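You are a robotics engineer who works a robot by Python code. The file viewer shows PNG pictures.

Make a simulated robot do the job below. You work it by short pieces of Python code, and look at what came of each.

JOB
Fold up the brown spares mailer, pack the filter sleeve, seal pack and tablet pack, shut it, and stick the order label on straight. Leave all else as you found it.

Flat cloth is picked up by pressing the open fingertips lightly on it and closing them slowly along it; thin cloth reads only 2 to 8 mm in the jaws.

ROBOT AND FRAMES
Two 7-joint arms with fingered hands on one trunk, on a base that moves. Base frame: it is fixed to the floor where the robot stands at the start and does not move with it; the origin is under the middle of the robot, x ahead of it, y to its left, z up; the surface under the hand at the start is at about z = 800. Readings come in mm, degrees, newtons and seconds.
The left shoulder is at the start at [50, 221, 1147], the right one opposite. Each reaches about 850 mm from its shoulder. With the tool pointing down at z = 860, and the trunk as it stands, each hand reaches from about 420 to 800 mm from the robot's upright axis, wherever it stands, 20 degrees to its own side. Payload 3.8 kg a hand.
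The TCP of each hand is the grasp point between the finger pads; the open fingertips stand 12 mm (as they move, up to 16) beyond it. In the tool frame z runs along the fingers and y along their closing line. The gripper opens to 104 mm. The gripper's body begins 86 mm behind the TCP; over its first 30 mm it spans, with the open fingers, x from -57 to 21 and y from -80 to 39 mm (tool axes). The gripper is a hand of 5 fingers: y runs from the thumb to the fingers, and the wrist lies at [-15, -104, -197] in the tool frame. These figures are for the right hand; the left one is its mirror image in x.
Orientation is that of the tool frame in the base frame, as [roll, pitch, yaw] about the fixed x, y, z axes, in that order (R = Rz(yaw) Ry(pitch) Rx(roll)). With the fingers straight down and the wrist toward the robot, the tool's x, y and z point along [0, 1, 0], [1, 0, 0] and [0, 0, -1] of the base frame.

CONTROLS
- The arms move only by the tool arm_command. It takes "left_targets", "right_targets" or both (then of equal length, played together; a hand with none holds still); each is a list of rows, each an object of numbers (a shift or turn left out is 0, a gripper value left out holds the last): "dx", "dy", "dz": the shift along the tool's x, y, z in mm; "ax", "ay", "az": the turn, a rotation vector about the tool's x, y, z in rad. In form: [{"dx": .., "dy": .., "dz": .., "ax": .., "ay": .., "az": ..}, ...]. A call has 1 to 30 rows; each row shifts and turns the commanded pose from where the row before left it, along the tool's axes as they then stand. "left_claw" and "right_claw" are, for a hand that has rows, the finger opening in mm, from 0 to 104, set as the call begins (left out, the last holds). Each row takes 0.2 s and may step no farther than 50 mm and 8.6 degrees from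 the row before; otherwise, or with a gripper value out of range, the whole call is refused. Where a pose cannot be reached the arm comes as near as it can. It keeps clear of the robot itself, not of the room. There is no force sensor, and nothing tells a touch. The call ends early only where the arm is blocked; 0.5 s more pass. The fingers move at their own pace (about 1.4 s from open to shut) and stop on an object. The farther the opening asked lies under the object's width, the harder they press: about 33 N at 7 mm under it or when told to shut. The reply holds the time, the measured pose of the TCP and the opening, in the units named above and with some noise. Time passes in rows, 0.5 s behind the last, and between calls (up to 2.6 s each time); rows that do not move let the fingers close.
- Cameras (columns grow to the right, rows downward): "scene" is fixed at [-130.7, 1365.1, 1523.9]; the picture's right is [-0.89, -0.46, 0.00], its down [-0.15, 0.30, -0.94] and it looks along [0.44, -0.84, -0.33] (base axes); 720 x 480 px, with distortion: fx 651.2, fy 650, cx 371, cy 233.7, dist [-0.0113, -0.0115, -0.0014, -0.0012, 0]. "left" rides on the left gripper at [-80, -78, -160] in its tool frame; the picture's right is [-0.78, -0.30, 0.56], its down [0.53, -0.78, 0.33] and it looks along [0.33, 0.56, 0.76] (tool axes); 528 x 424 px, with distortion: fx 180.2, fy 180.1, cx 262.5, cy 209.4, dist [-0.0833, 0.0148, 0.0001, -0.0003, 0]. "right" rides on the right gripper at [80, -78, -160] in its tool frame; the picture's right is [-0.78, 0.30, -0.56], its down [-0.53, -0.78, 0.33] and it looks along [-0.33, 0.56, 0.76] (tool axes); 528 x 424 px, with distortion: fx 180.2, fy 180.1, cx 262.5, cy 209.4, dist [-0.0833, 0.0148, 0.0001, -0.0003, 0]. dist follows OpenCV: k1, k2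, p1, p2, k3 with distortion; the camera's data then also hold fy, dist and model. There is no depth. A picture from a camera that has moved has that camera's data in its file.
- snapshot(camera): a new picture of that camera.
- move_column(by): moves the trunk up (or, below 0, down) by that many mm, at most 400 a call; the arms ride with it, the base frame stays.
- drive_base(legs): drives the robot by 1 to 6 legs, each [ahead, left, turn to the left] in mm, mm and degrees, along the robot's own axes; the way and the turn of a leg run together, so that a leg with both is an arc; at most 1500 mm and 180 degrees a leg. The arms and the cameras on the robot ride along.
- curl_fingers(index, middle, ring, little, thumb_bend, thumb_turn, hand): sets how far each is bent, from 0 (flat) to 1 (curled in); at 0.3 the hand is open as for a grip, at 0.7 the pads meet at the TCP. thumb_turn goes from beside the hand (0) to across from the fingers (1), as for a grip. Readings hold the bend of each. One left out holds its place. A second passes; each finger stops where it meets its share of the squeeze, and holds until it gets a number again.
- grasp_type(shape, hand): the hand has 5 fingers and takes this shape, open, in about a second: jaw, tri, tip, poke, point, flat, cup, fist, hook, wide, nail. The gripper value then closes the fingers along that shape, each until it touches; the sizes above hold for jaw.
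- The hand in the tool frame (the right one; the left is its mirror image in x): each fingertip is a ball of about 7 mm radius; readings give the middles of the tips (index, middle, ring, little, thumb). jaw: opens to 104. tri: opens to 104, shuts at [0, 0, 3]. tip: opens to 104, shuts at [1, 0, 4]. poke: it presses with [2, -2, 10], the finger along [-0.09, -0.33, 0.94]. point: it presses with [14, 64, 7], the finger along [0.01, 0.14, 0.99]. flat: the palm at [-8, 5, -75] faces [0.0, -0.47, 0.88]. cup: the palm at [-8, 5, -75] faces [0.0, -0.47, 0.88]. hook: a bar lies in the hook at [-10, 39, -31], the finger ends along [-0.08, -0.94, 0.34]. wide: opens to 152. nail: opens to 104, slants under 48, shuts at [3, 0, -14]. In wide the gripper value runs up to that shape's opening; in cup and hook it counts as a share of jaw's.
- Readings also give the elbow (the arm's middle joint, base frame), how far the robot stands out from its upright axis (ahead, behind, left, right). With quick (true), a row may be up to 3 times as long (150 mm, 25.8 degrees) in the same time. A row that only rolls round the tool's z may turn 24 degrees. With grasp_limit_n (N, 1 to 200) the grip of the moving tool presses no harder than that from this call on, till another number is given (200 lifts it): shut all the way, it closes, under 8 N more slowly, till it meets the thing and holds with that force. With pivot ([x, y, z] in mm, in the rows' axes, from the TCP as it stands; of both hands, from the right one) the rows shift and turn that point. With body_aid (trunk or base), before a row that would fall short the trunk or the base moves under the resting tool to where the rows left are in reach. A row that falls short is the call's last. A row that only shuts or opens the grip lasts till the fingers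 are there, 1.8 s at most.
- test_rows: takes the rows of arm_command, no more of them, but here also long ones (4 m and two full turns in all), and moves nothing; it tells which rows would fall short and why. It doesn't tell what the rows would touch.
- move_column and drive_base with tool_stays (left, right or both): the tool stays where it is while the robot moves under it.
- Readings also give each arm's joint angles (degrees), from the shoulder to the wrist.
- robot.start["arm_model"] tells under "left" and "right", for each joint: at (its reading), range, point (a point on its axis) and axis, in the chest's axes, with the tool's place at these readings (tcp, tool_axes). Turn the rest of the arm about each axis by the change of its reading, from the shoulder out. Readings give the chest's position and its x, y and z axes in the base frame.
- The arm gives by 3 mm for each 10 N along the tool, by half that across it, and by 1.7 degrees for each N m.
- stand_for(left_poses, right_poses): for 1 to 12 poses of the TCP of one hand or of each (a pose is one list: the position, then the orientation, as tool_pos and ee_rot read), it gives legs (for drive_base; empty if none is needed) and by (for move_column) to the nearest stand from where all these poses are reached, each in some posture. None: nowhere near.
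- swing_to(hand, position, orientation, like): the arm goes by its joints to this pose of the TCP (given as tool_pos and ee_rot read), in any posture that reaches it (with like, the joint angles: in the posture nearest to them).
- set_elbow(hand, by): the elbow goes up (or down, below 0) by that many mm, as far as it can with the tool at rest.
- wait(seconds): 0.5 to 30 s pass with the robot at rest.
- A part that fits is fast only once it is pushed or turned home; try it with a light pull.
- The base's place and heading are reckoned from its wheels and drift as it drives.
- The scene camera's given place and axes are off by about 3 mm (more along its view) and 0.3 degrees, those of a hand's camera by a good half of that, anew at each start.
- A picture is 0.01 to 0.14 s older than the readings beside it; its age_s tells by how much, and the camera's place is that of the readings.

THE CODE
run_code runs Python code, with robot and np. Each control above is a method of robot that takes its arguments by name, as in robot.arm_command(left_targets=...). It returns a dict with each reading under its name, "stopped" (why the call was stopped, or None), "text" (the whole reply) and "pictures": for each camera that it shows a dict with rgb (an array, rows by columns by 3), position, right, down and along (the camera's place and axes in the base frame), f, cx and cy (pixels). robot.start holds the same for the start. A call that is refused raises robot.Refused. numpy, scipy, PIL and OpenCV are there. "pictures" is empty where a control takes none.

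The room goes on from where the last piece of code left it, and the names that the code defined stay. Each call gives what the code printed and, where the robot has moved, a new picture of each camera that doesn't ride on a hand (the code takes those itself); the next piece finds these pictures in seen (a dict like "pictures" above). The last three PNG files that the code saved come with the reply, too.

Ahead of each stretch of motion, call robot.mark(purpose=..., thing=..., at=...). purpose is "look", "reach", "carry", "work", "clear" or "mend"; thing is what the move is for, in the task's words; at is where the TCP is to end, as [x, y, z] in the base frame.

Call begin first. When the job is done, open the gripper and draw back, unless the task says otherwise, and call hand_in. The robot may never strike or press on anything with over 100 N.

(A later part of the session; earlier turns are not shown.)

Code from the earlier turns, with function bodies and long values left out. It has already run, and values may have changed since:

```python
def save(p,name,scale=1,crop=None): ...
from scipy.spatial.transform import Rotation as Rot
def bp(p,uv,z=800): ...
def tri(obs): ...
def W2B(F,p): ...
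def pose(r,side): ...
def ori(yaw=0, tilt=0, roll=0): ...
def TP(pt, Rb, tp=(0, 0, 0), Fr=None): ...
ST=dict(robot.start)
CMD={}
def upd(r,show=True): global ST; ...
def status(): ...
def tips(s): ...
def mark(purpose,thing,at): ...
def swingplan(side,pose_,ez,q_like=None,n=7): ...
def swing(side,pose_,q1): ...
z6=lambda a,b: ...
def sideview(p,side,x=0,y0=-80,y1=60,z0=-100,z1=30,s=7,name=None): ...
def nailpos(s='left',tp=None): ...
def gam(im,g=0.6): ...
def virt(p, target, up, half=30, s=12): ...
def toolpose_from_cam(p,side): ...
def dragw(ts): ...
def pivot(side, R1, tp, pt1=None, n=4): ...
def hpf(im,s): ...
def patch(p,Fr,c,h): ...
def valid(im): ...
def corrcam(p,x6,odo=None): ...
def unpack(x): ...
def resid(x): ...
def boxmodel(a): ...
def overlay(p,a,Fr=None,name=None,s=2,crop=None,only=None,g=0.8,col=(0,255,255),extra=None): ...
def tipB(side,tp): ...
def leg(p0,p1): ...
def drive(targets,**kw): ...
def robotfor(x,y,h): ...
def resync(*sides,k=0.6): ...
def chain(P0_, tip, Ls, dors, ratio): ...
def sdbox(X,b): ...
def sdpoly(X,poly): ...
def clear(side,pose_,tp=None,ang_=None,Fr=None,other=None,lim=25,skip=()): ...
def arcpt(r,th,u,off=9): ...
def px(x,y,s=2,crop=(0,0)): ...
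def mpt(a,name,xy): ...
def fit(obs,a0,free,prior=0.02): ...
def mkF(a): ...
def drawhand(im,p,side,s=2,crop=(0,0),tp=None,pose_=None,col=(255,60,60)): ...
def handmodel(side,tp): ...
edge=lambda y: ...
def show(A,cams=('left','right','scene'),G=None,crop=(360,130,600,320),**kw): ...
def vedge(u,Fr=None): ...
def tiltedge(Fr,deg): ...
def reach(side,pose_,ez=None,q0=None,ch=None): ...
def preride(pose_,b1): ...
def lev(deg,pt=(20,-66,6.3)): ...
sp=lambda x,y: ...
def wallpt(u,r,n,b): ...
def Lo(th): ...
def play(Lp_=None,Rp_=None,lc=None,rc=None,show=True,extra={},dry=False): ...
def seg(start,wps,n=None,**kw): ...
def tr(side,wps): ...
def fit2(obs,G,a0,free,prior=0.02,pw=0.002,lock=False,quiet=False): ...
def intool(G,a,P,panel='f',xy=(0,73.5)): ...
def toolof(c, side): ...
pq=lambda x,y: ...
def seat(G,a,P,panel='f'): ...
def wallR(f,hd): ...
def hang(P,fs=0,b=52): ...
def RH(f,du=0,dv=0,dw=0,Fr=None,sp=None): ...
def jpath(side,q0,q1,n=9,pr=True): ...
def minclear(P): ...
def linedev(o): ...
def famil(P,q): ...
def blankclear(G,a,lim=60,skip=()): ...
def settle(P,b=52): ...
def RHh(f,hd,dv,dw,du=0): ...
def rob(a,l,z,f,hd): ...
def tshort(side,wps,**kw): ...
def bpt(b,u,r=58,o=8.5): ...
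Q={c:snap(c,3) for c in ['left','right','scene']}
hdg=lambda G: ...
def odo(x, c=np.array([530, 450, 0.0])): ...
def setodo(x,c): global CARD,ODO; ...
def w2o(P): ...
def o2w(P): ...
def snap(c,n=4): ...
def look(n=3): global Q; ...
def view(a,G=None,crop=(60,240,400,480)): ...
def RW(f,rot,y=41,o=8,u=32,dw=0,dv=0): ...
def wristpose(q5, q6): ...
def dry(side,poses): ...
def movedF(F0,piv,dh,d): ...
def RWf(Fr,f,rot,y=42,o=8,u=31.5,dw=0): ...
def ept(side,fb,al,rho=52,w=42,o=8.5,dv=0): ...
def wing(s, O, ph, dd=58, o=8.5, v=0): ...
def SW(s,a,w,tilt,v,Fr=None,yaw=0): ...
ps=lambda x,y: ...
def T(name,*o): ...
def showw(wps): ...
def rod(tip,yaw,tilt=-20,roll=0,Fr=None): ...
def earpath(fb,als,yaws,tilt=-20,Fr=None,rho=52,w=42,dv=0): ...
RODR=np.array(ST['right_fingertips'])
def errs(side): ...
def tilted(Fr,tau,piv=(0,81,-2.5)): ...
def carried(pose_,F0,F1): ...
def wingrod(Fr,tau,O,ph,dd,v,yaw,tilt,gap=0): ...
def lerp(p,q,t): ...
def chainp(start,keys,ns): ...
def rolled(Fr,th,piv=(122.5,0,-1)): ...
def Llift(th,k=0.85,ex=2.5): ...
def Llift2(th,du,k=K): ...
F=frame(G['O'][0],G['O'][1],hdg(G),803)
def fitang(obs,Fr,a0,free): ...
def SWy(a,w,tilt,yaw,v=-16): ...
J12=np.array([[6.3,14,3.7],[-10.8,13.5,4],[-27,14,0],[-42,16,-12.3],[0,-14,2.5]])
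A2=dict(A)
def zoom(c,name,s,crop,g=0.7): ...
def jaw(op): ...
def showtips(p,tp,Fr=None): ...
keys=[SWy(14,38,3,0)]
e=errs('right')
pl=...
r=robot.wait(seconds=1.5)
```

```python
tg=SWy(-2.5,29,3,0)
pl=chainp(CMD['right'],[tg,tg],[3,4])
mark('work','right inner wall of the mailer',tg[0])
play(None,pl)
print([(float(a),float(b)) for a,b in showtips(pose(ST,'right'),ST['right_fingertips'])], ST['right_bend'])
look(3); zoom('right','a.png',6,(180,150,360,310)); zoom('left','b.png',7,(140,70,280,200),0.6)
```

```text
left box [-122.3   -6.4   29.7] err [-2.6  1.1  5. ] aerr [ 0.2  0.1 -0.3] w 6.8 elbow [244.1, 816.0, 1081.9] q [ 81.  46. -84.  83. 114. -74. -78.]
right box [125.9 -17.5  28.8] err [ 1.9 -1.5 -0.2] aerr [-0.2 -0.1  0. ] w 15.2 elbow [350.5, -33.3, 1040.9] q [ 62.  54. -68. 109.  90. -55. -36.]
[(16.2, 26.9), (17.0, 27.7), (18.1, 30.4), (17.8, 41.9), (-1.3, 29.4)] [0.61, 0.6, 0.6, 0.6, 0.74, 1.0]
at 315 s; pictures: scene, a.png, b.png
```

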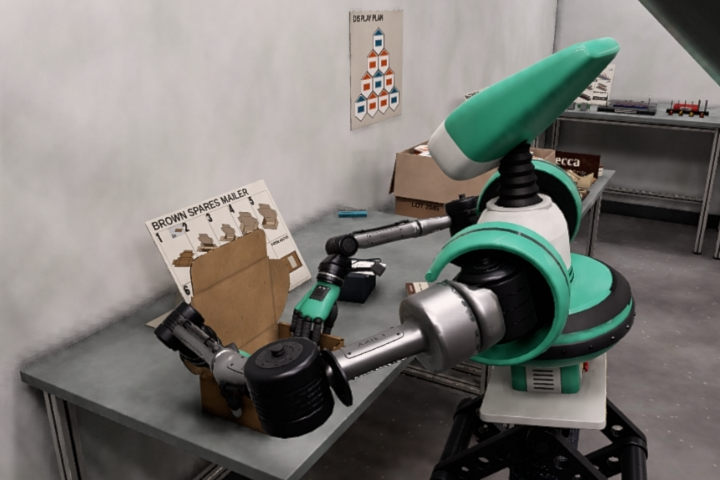

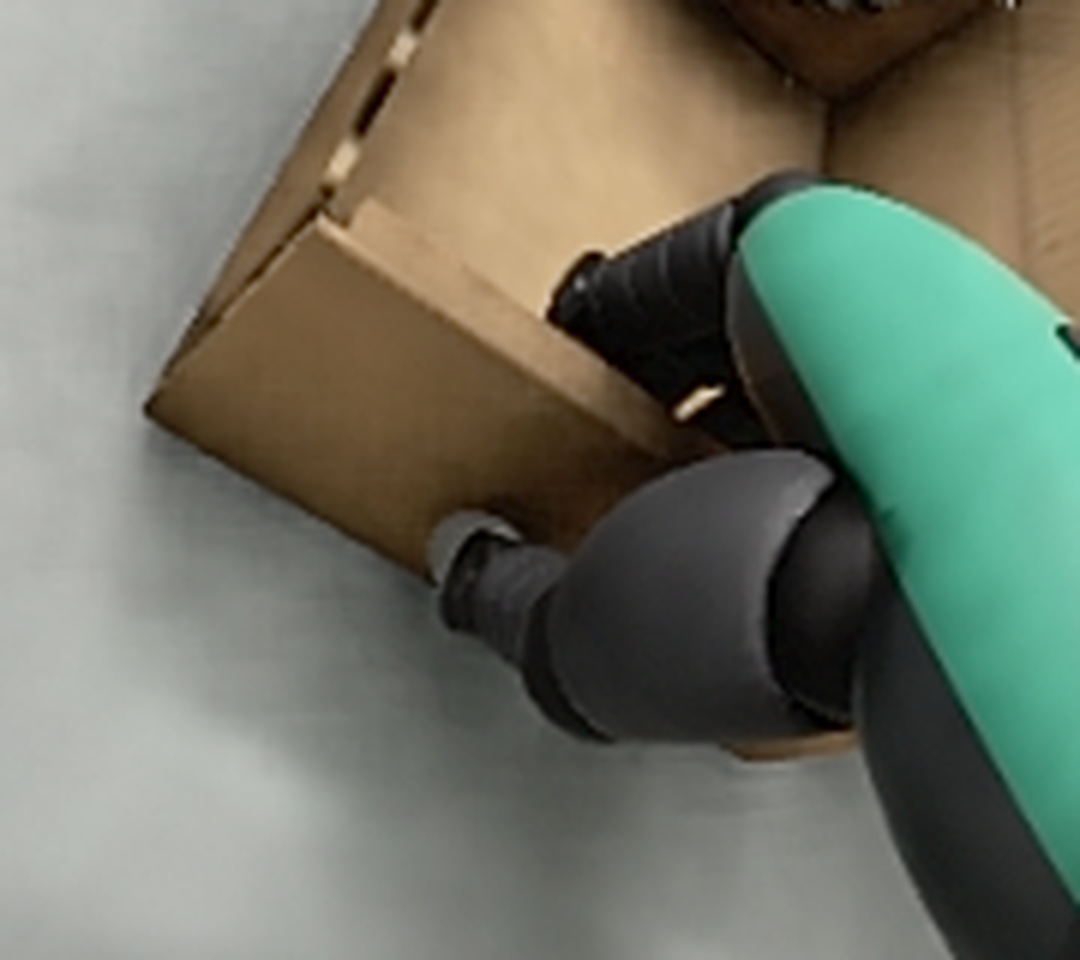

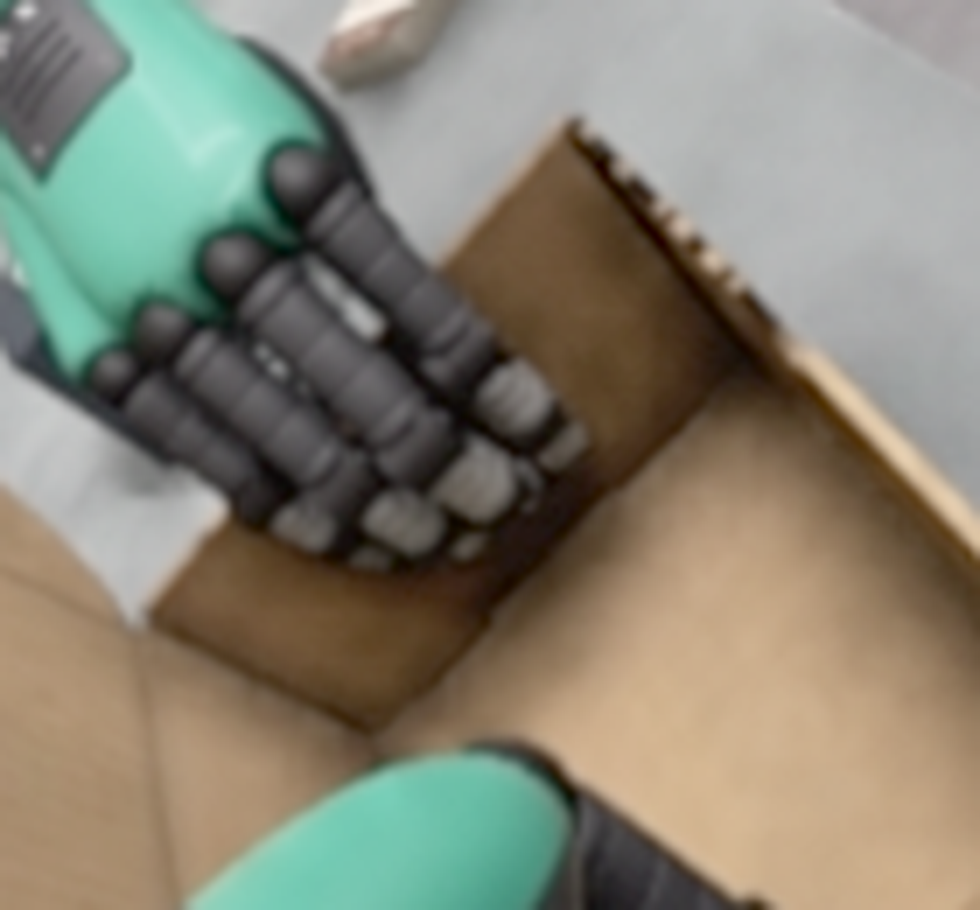

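```python
r=robot.wait(seconds=1.0); upd(r,False); status()
print([(float(a),float(b)) for a,b in showtips(pose(ST,'right'),ST['right_fingertips'])], ST['right_bend'],ST['right_fingertips'])
look(8); zoom('left','a.png',10,(180,95,270,185),0.45); zoom('right','b.png',10,(245,90,355,185),0.45)
overlay(Q['left'],A2,F,'c.png',10,(180,95,270,185),g=0.45)
```

```text
left box [-122.3   -6.4   29.7] err [-2.6  1.1  5. ] aerr [ 0.2  0.1 -0.3] w 6.8 elbow [244.1, 816.0, 1081.9] q [ 81.  46. -84.  83. 114. -74. -78.]
right box [125.8 -17.4  28.8] err [ 1.8 -1.4 -0.2] aerr [-0.3 -0.2  0. ] w 15.2 elbow [350.5, -33.3, 1040.9] q [ 62.  54. -68. 109.  90. -55. -36.]
[(16.3, 26.8), (17.2, 27.9), (16.1, 29.8), (18.9, 42.9), (-1.4, 28.8)] [0.61, 0.6, 0.6, 0.6, 0.74, 1.0] [[5.9, 20.5, 3.0], [-9.7, 21.4, 1.9], [-27.6, 20.4, -0.1], [-42.0, 23.8, -13.2], [1.1, 2.9, 0.1]]
at 316 s; pictures: scene, a.png, b.png, c.png
```

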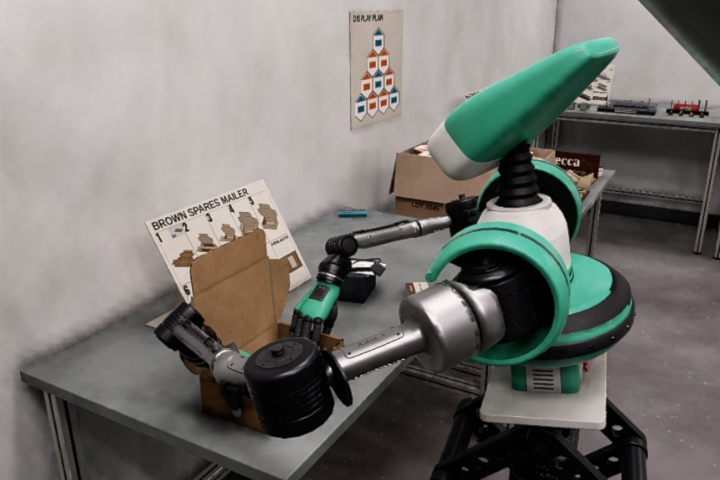

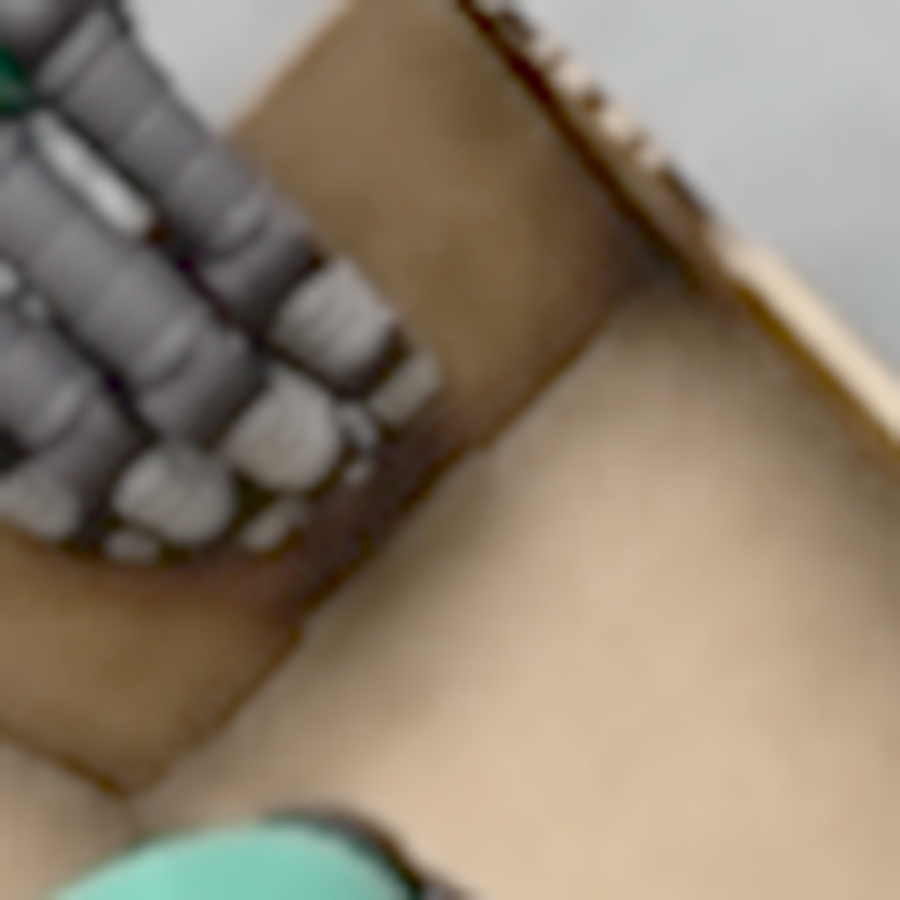

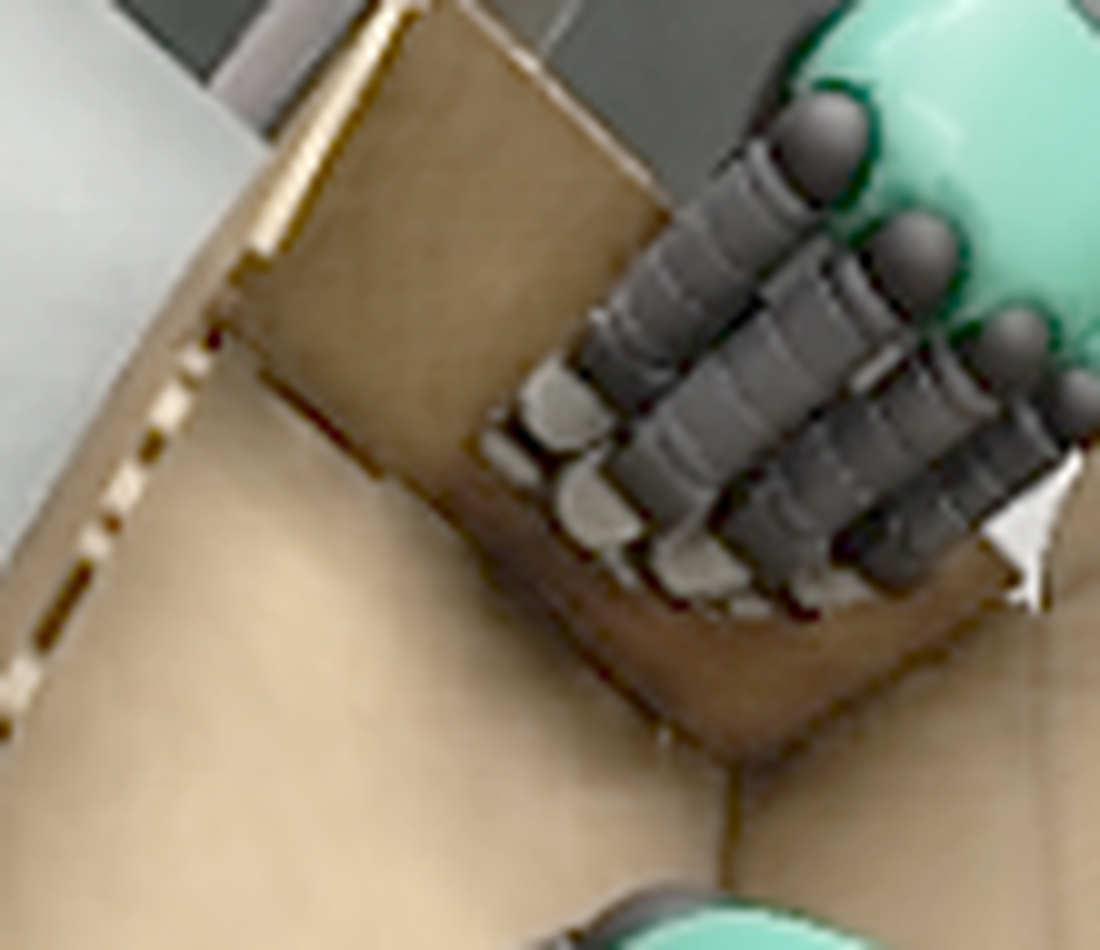

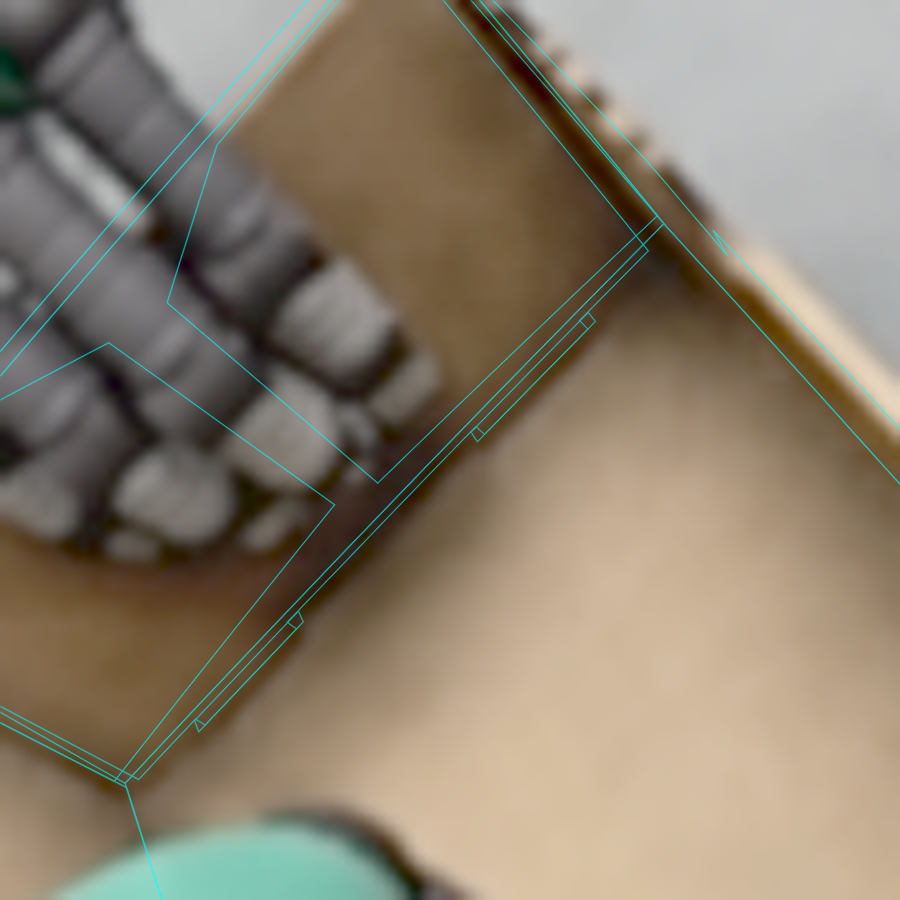

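```python
tg=SWy(-6,23,3,0)
pl=chainp(CMD['right'],[tg,tg],[2,2])
mark('work','right inner wall of the mailer (press tabs home)',tg[0])
Qprev=dict(Q)
play(None,pl)
print([(float(a),float(b)) for a,b in showtips(pose(ST,'right'),ST['right_fingertips'])], ST['right_bend'],ST['right_fingertips'])
look(8)
im=np.hstack([gam(Qprev['left']['rgb'],0.45)[85:185,150:265],gam(Q['left']['rgb'],0.45)[85:185,150:265]])
save(im,'a.png',7)
zoom('right','b.png',6,(180,70,370,300),0.55)
```

```text
left box [-121.9   -6.5   29.8] err [-2.2  1.   5.1] aerr [ 0.2  0.1 -0.4] w 6.8 elbow [244.1, 816.0, 1081.9] q [ 81.  46. -84.  83. 114. -74. -78.]
right box [126.5 -18.5  27.1] err [-1.  -2.5  4.1] aerr [-0.2  0.1  0.1] w 14.7 elbow [349.5, -34.6, 1040.4] q [ 62.  54. -68. 109.  91. -55. -37.]
[(15.7, 25.2), (16.2, 26.1), (15.5, 28.2), (15.9, 40.7), (-2.1, 27.2)] [0.61, 0.6, 0.6, 0.61, 0.73, 1.0] [[5.9, 20.5, 3.0], [-11.2, 21.1, 2.1], [-27.6, 20.4, -0.1], [-42.3, 21.5, -12.6], [1.1, 2.9, 0.1]]
at 317 s; pictures: scene, a.png, b.png
```

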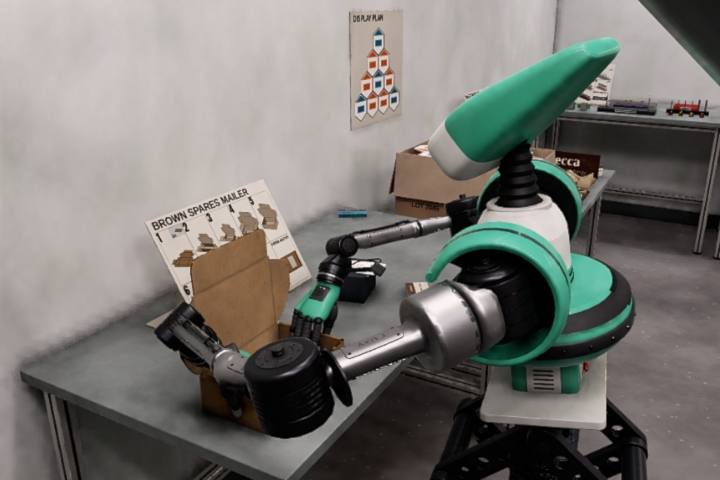

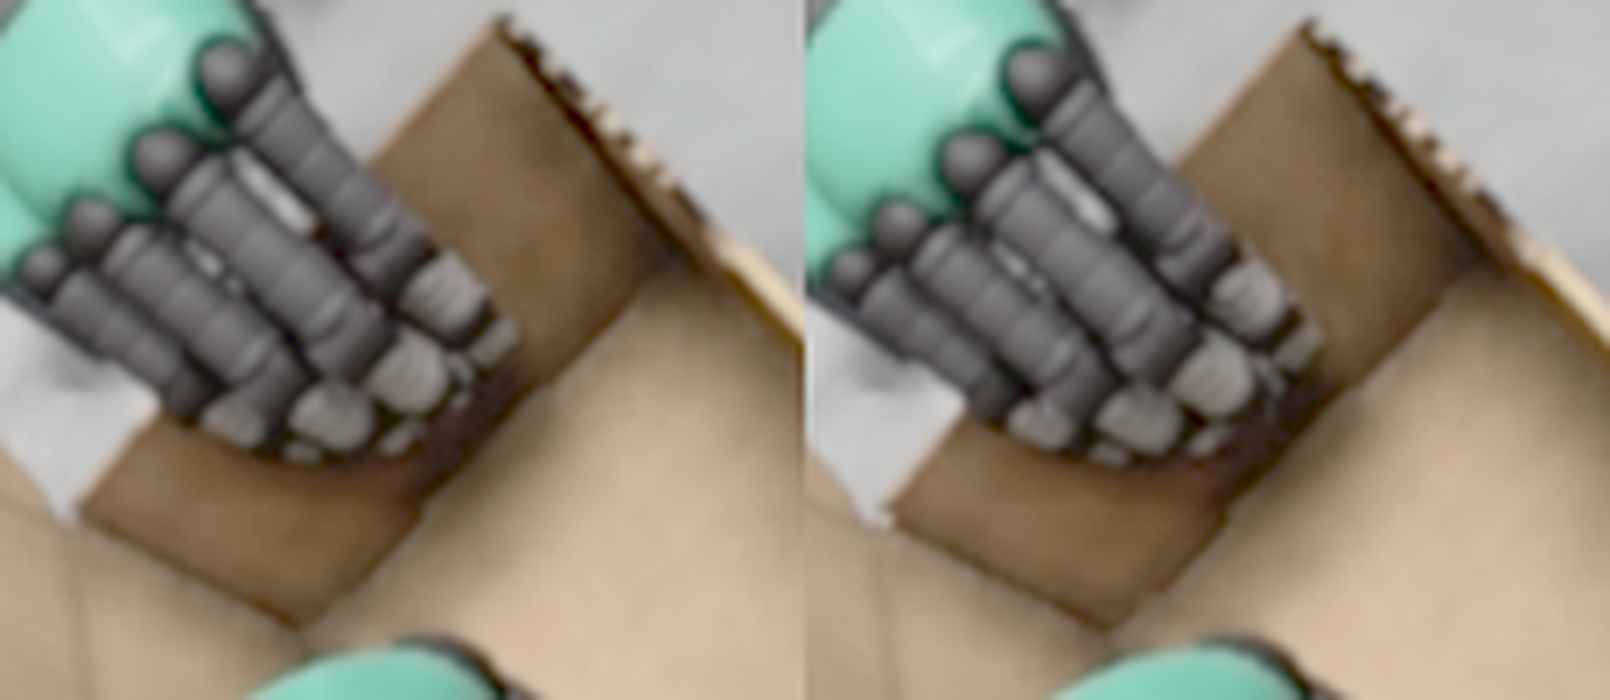

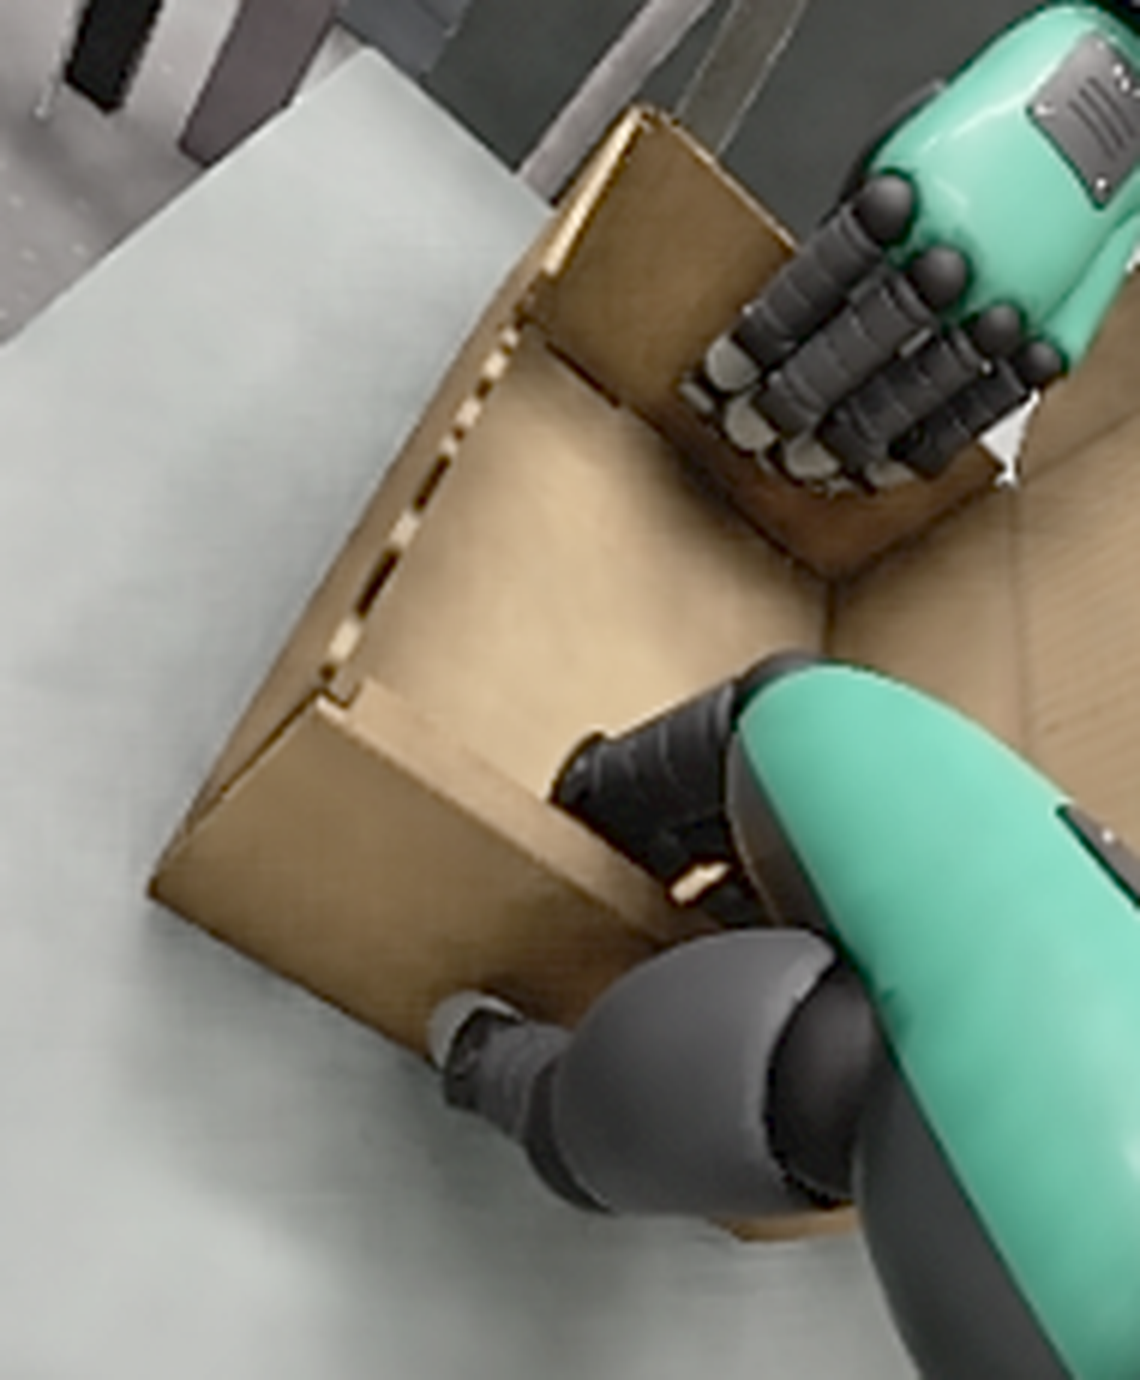

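```python
pL=pose(ST,'left'); pR=pose(ST,'right')
tL=(pL[0]+np.array([0,0,1.]),CMD['left'][1]); tR=SWy(-3,29,3,0)
mark('clear','side walls of the mailer',tR[0])
play(chainp(CMD['left'],[tL,tL],[2,3]),chainp(CMD['right'],[tR,tR],[2,3]),lc=45,rc=55)
print(ST['left_fingertips'],ST['right_fingertips'])
look(6)
zoom('left','a.png',6,(150,70,350,260),0.5); zoom('right','b.png',6,(180,70,370,300),0.55)
```

```text
left box [-122.4   -5.7   32.3] err [-0.5  0.8  1.5] aerr [ 0.   0.1 -0.3] w 45.0 elbow [244.1, 816.0, 1081.9] q [ 81.  46. -84.  83. 114. -74. -78.]
right box [126.6 -16.5  28.8] err [ 2.1 -0.5 -0.2] aerr [-0.2 -0.2 -0.2] w 55.6 elbow [352.1, -33.1, 1040.6] q [ 62.  54. -68. 109.  90. -55. -36.]
[[-6.5, 29.6, 4.8], [11.2, 30.4, 4.5], [26.8, 29.3, -0.1], [43.6, 31.3, -12.1], [0.0, -31.4, 3.6]] [[5.9, 35.2, 3.8], [-11.6, 35.0, 4.0], [-28.1, 34.4, 0.0], [-41.5, 38.2, -13.7], [0.2, -34.8, 3.3]]
at 319 s; pictures: scene, a.png, b.png
```

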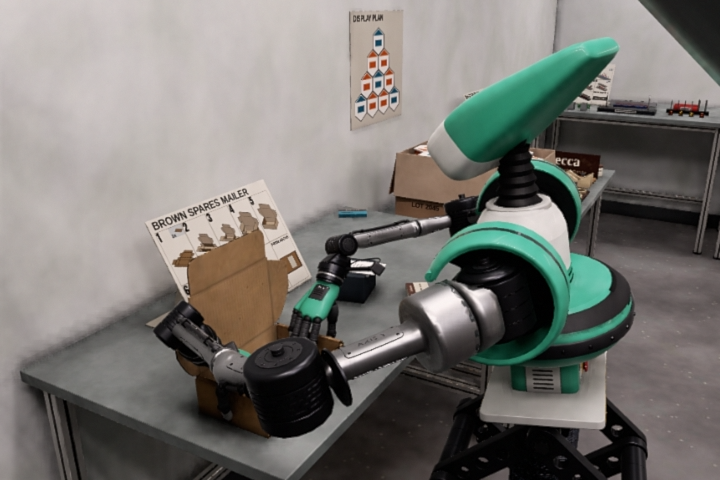

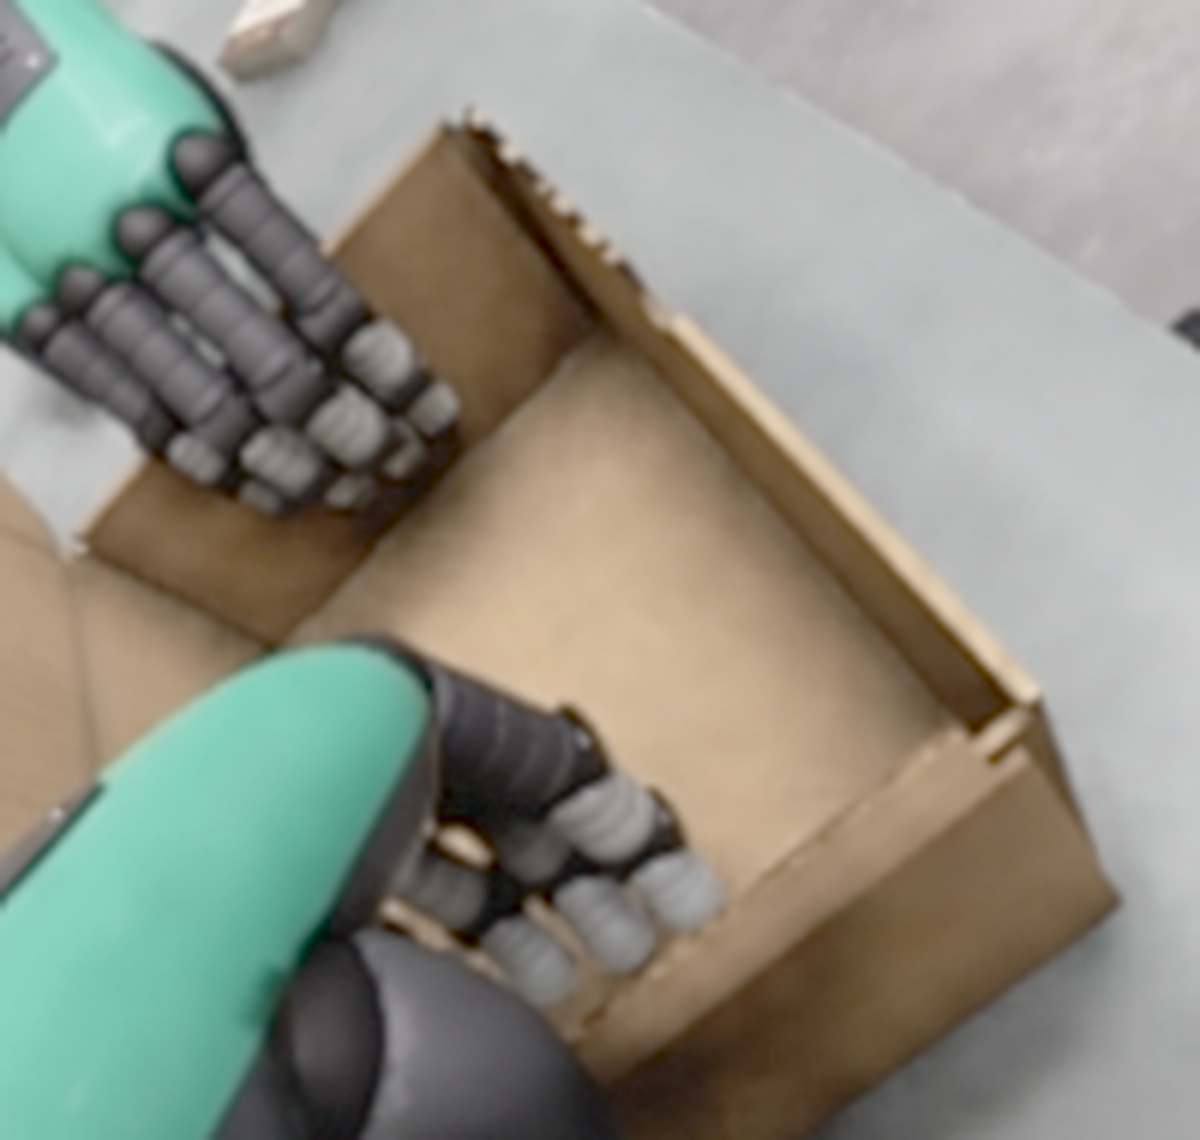

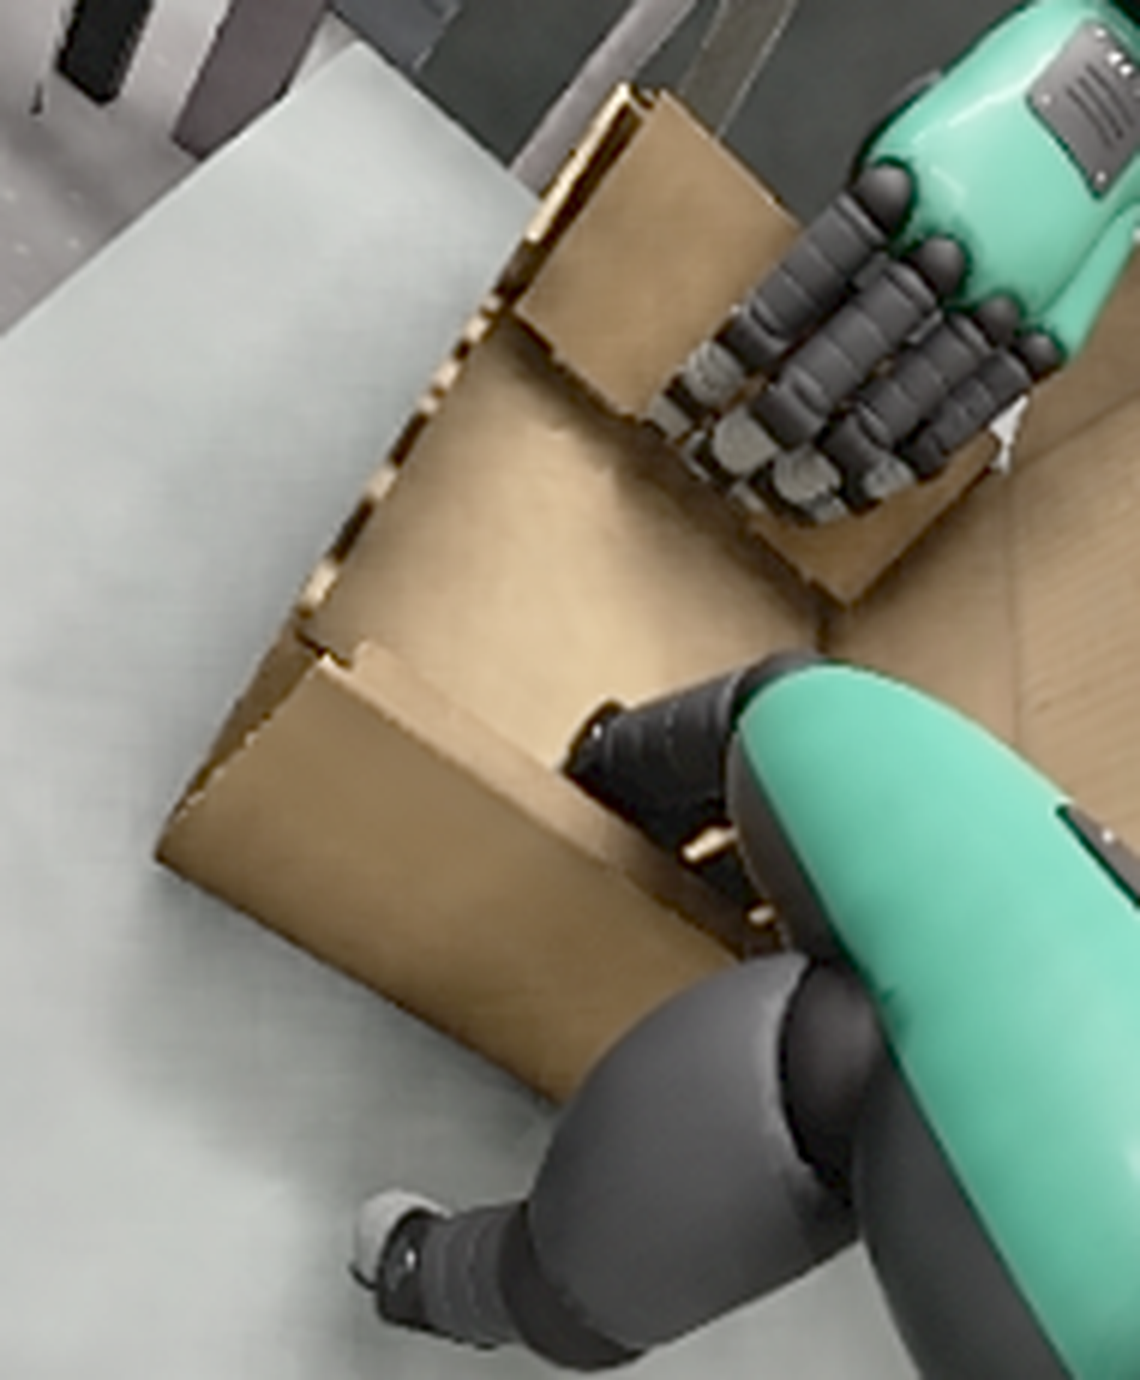

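```python
view(A2)
print([np.round(W2B(F,t),1).tolist() for t in tips('left')]); print([np.round(W2B(F,t),1).tolist() for t in tips('right')])
```

```text
[[490.5, -627.9, -776.5], [473.1, -624.5, -776.7], [457.4, -623.0, -772.4], [440.9, -618.0, -761.0], [474.8, -687.2, -773.1]]
[[499.7, -442.7, -776.3], [482.2, -442.2, -776.5], [465.7, -441.1, -772.6], [452.2, -443.9, -758.8], [495.4, -372.7, -779.2]]
at 319 s; pictures: a.png, b.png, c.png
```

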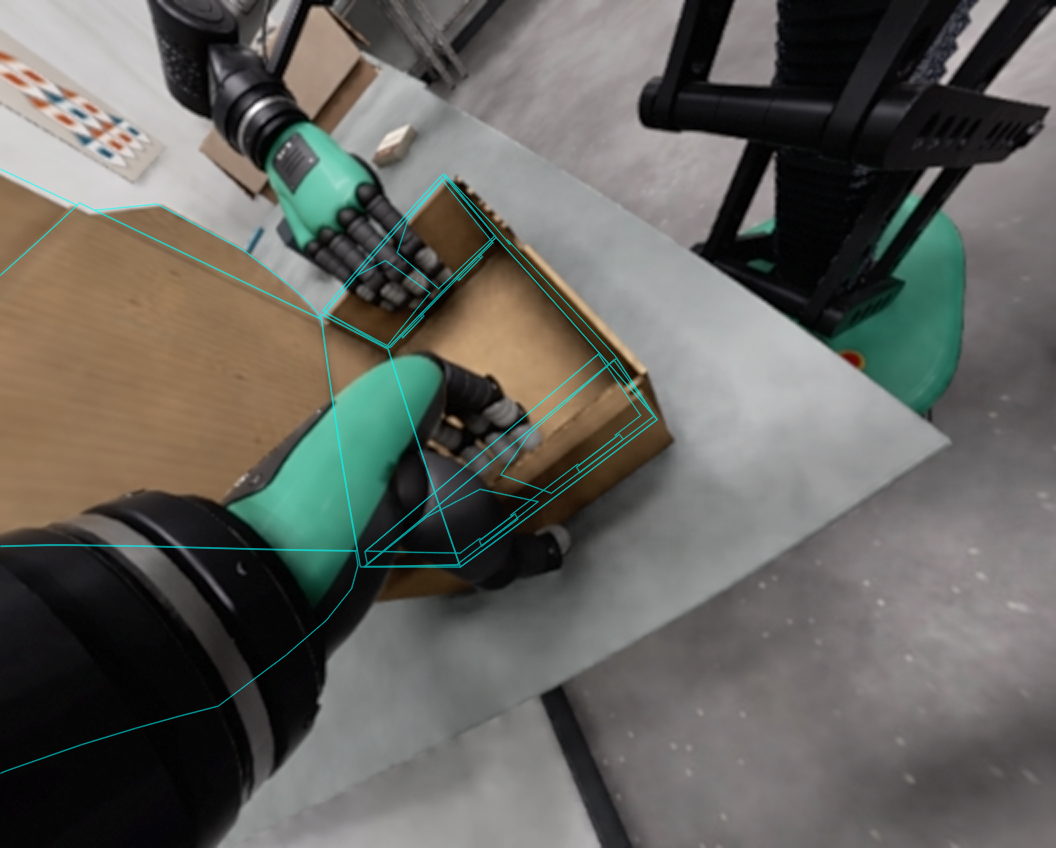

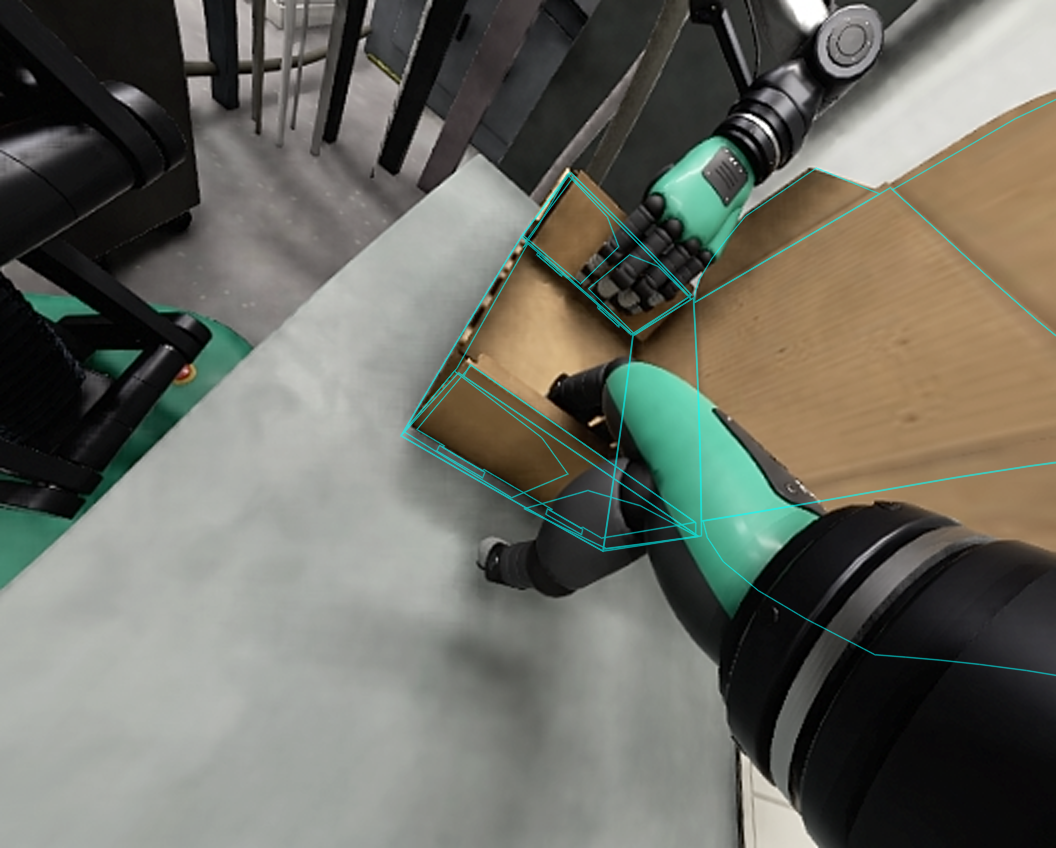

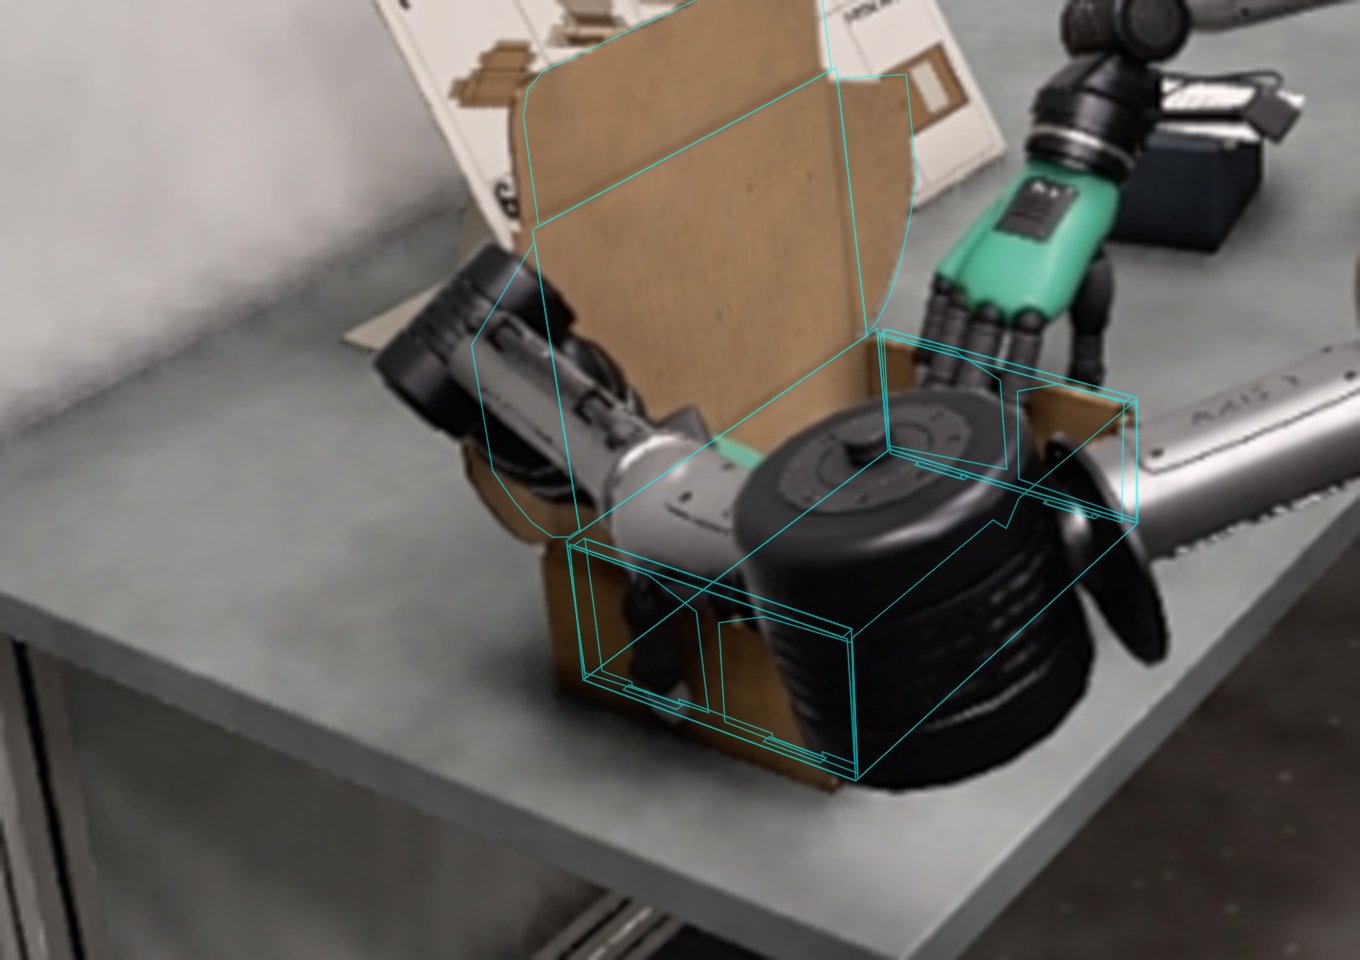

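```python
def T3(*o):
    t=tri([(Q[c],uv) for c,uv in o]); return np.round(W2B(F,t[0]),1).tolist(),np.round([np.linalg.norm(e) for e in t[1]],1).tolist()
def B1(c,uv,z=801): return np.round(W2B(F,bp(Q[c],uv,z)),1).tolist()
print('FL bottom',B1('left',(336.7,220.5)),B1('scene',(268.2,438.2)),T3(('left',(336.7,220.5)),('scene',(268.2,438.2))))
print('BL bottom',B1('scene',(199.2,412.5)))
print('FR bottom',B1('right',(206.2,212.8)))
print('front top L',T3(('left',(323.3,185.8)),('right',(284.7,84.2))))
print('front top R',T3(('left',(228.3,88.7)),('right',(229.5,175.3))))
print('Lwall top front',T3(('left',(320.3,195)),('right',(290,85.5))))
print('Rwall top front',T3(('left',(224.2,90.8)),('right',(240,177.5))))
print('R inner bottom',B1('left',(249.5,125),804),B1('left',(195.8,177.5),804))
print('L inner free',B1('right',(265.5,123),812),B1('right',(321.3,171.3),812))
print(tips('left'),tips('right'))
n_,p_,r_=handmodel('right',J12)
for k in dict.fromkeys(n_): print(k,np.round(p_[n_==k][::max(1,(n_==k).sum()//6)]).tolist(),np.unique(np.round(r_[n_==k])))
print(RODR)
```

```text
FL bottom [[-136.9, -77.8, -2.0]] [[-131.8, -74.6, -2.0]] ([-137.7, -78.3, 2.7], [0.9, 0.5])
BL bottom [[-132.2, 84.1, -2.0]]
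FR bottom [[111.7, -75.0, -2.0]]
front top L ([-133.9, -82.5, 71.1], [3.1, 1.3])
front top R ([107.6, -83.4, 68.7], [1.2, 2.2])
Lwall top front ([-139.5, -75.2, 73.7], [4.8, 2.1])
Rwall top front ([105.8, -75.9, 72.0], [1.6, 2.9])
R inner bottom [[99.1, -72.9, 1.0]] [[103.5, 75.1, 1.0]]
L inner free [[-103.5, -66.2, 9.0]] [[-107.1, 86.5, 9.0]]
[[ -94.1  -16.2   26.5]
 [ -90.9    1.3   26.3]
 [ -89.8   17.    30.6]
 [ -85.    33.6   42. ]
 [-153.6   -1.5   29.9]] [[ 91.2 -22.3  26.7]
 [ 91.5  -4.8  26.5]
 [ 92.3  11.7  30.4]
 [ 89.2  25.2  44.2]
 [161.2 -16.8  23.8]]
wrist [[-15.0, -104.0, -197.0], [-15.0, -100.0, -192.0]] [44.]
flange [[-15.0, -95.0, -185.0], [-15.0, -91.0, -179.0], [-15.0, -87.0, -174.0], [-15.0, -82.0, -168.0], [-15.0, -78.0, -162.0], [-15.0, -74.0, -157.0], [-15.0, -70.0, -151.0], [-15.0, -65.0, -145.0], [-15.0, -61.0, -140.0], [-15.0, -57.0, -134.0]] [36.]
cam [[20.0, -72.0, -155.0], [27.0, -73.0, -156.0], [34.0, -74.0, -157.0], [41.0, -75.0, -159.0], [48.0, -76.0, -160.0], [54.0, -78.0, -161.0], [61.0, -79.0, -162.0], [68.0, -80.0, -164.0], [75.0, -81.0, -165.0], [82.0, -82.0, -166.0]] [16. 17. 18. 19. 20. 21. 22.]
palm [[9.0, -35.0, -114.0], [9.0, -2.0, -96.0], [-15.0, -35.0, -114.0], [-15.0, -2.0, -96.0], [-42.0, -35.0, -114.0], [-42.0, -2.0, -96.0]] [15.]
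index [[12.0, 24.0, -77.0], [11.0, 28.0, -62.0], [10.0, 31.0, -47.0], [9.0, 35.0, -31.0], [8.0, 32.0, -24.0], [7.0, 26.0, -8.0], [7.0, 20.0, -2.0]] [ 7.  8.  9. 10.]
middle [[-8.0, 27.0, -77.0], [-9.0, 31.0, -61.0], [-9.0, 34.0, -46.0], [-10.0, 38.0, -30.0], [-10.0, 34.0, -22.0], [-10.0, 27.0, -7.0], [-11.0, 20.0, -1.0]] [ 7.  8.  9. 10.]
ring [[-27.0, 24.0, -78.0], [-27.0, 28.0, -63.0], [-27.0, 31.0, -49.0], [-27.0, 35.0, -34.0], [-27.0, 32.0, -26.0], [-27.0, 26.0, -11.0], [-27.0, 20.0, -6.0]] [ 7.  8.  9. 10.]
little [[-46.0, 19.0, -81.0], [-46.0, 21.0, -74.0], [-45.0, 23.0, -66.0], [-45.0, 25.0, -59.0], [-44.0, 26.0, -51.0], [-44.0, 28.0, -44.0], [-44.0, 28.0, -44.0], [-43.0, 26.0, -34.0], [-43.0, 24.0, -24.0], [-43.0, 24.0, -24.0], [-42.0, 16.0, -12.0]] [ 7.  8.  9. 10.]
thumb [[3.0, -22.0, -92.0], [3.0, -26.0, -78.0], [2.0, -29.0, -64.0], [2.0, -33.0, -51.0], [2.0, -35.0, -44.0], [1.0, -32.0, -29.0], [1.0, -28.0, -14.0], [0.0, -23.0, -9.0], [0.0, -14.0, 2.0]] [ 8.  9. 10. 13. 14. 15.]
[[ 12.9  97.6 -26. ]
 [ -8.6  -3.3 -47.6]
 [-24.9  -6.8 -55.2]
 [-37.2  -8.8 -60.9]
 [  6.7  -1.1 -41.4]]
at 319 s; pictures: none, as the robot has not moved
```

```python
F_old=F
print(CMD['left'][0],W2B(F,CMD['left'][0]),np.degrees(Rot.from_matrix(F['R'].T@CMD['left'][1]@ori(-90,0).T).as_rotvec()))
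tL=TP([-123.5,-6,24],ori(-90-9,2))
print(np.degrees(Rot.from_matrix(tL[1]@CMD['left'][1].T).as_rotvec()))
mark('mend','left inner wall of the mailer',tL[0])
play(chainp(CMD['left'],[tL,tL],[7,6]),None,lc=0,extra=dict(grasp_limit_n=14))
print(tips('left'),tips('right'),ST['left_bend'])
look(6)
zoom('left','a.png',6,(150,70,350,260),0.5); zoom('right','b.png',6,(180,70,370,300),0.55)
```

```text
[516.9 606.6 833.8] [-121.9   -6.5   30.8] [-1.4  2.2 -7.4]
[-4.2 -1.  -1.6]
left box [-124.5   -6.6   25. ] err [-1.  -0.6  1. ] aerr [-0.  -0.  -0.2] w 11.7 elbow [239.0, 816.3, 1074.6] q [ 78.  47. -82.  81. 117. -74. -84.]
right box [126.2 -16.4  28.4] err [ 1.7 -0.4 -0.6] aerr [-0.3 -0.2 -0.2] w 55.6 elbow [348.9, -34.4, 1039.9] q [ 62.  54. -68. 109.  90. -55. -36.]
[[-112.5  -14.    21.2]
 [-112.5    2.7   22.4]
 [-112.7   20.    24.6]
 [-108.3   33.8   37. ]
 [-132.7   -5.1   23.4]] [[ 90.8 -22.2  26.4]
 [ 91.1  -4.7  26.1]
 [ 91.9  11.8  29.9]
 [ 88.8  25.3  43.7]
 [160.8 -16.7  23.4]] [0.67, 0.68, 0.7, 0.7, 0.66, 1.0]
at 322 s; pictures: scene, a.png, b.png
```

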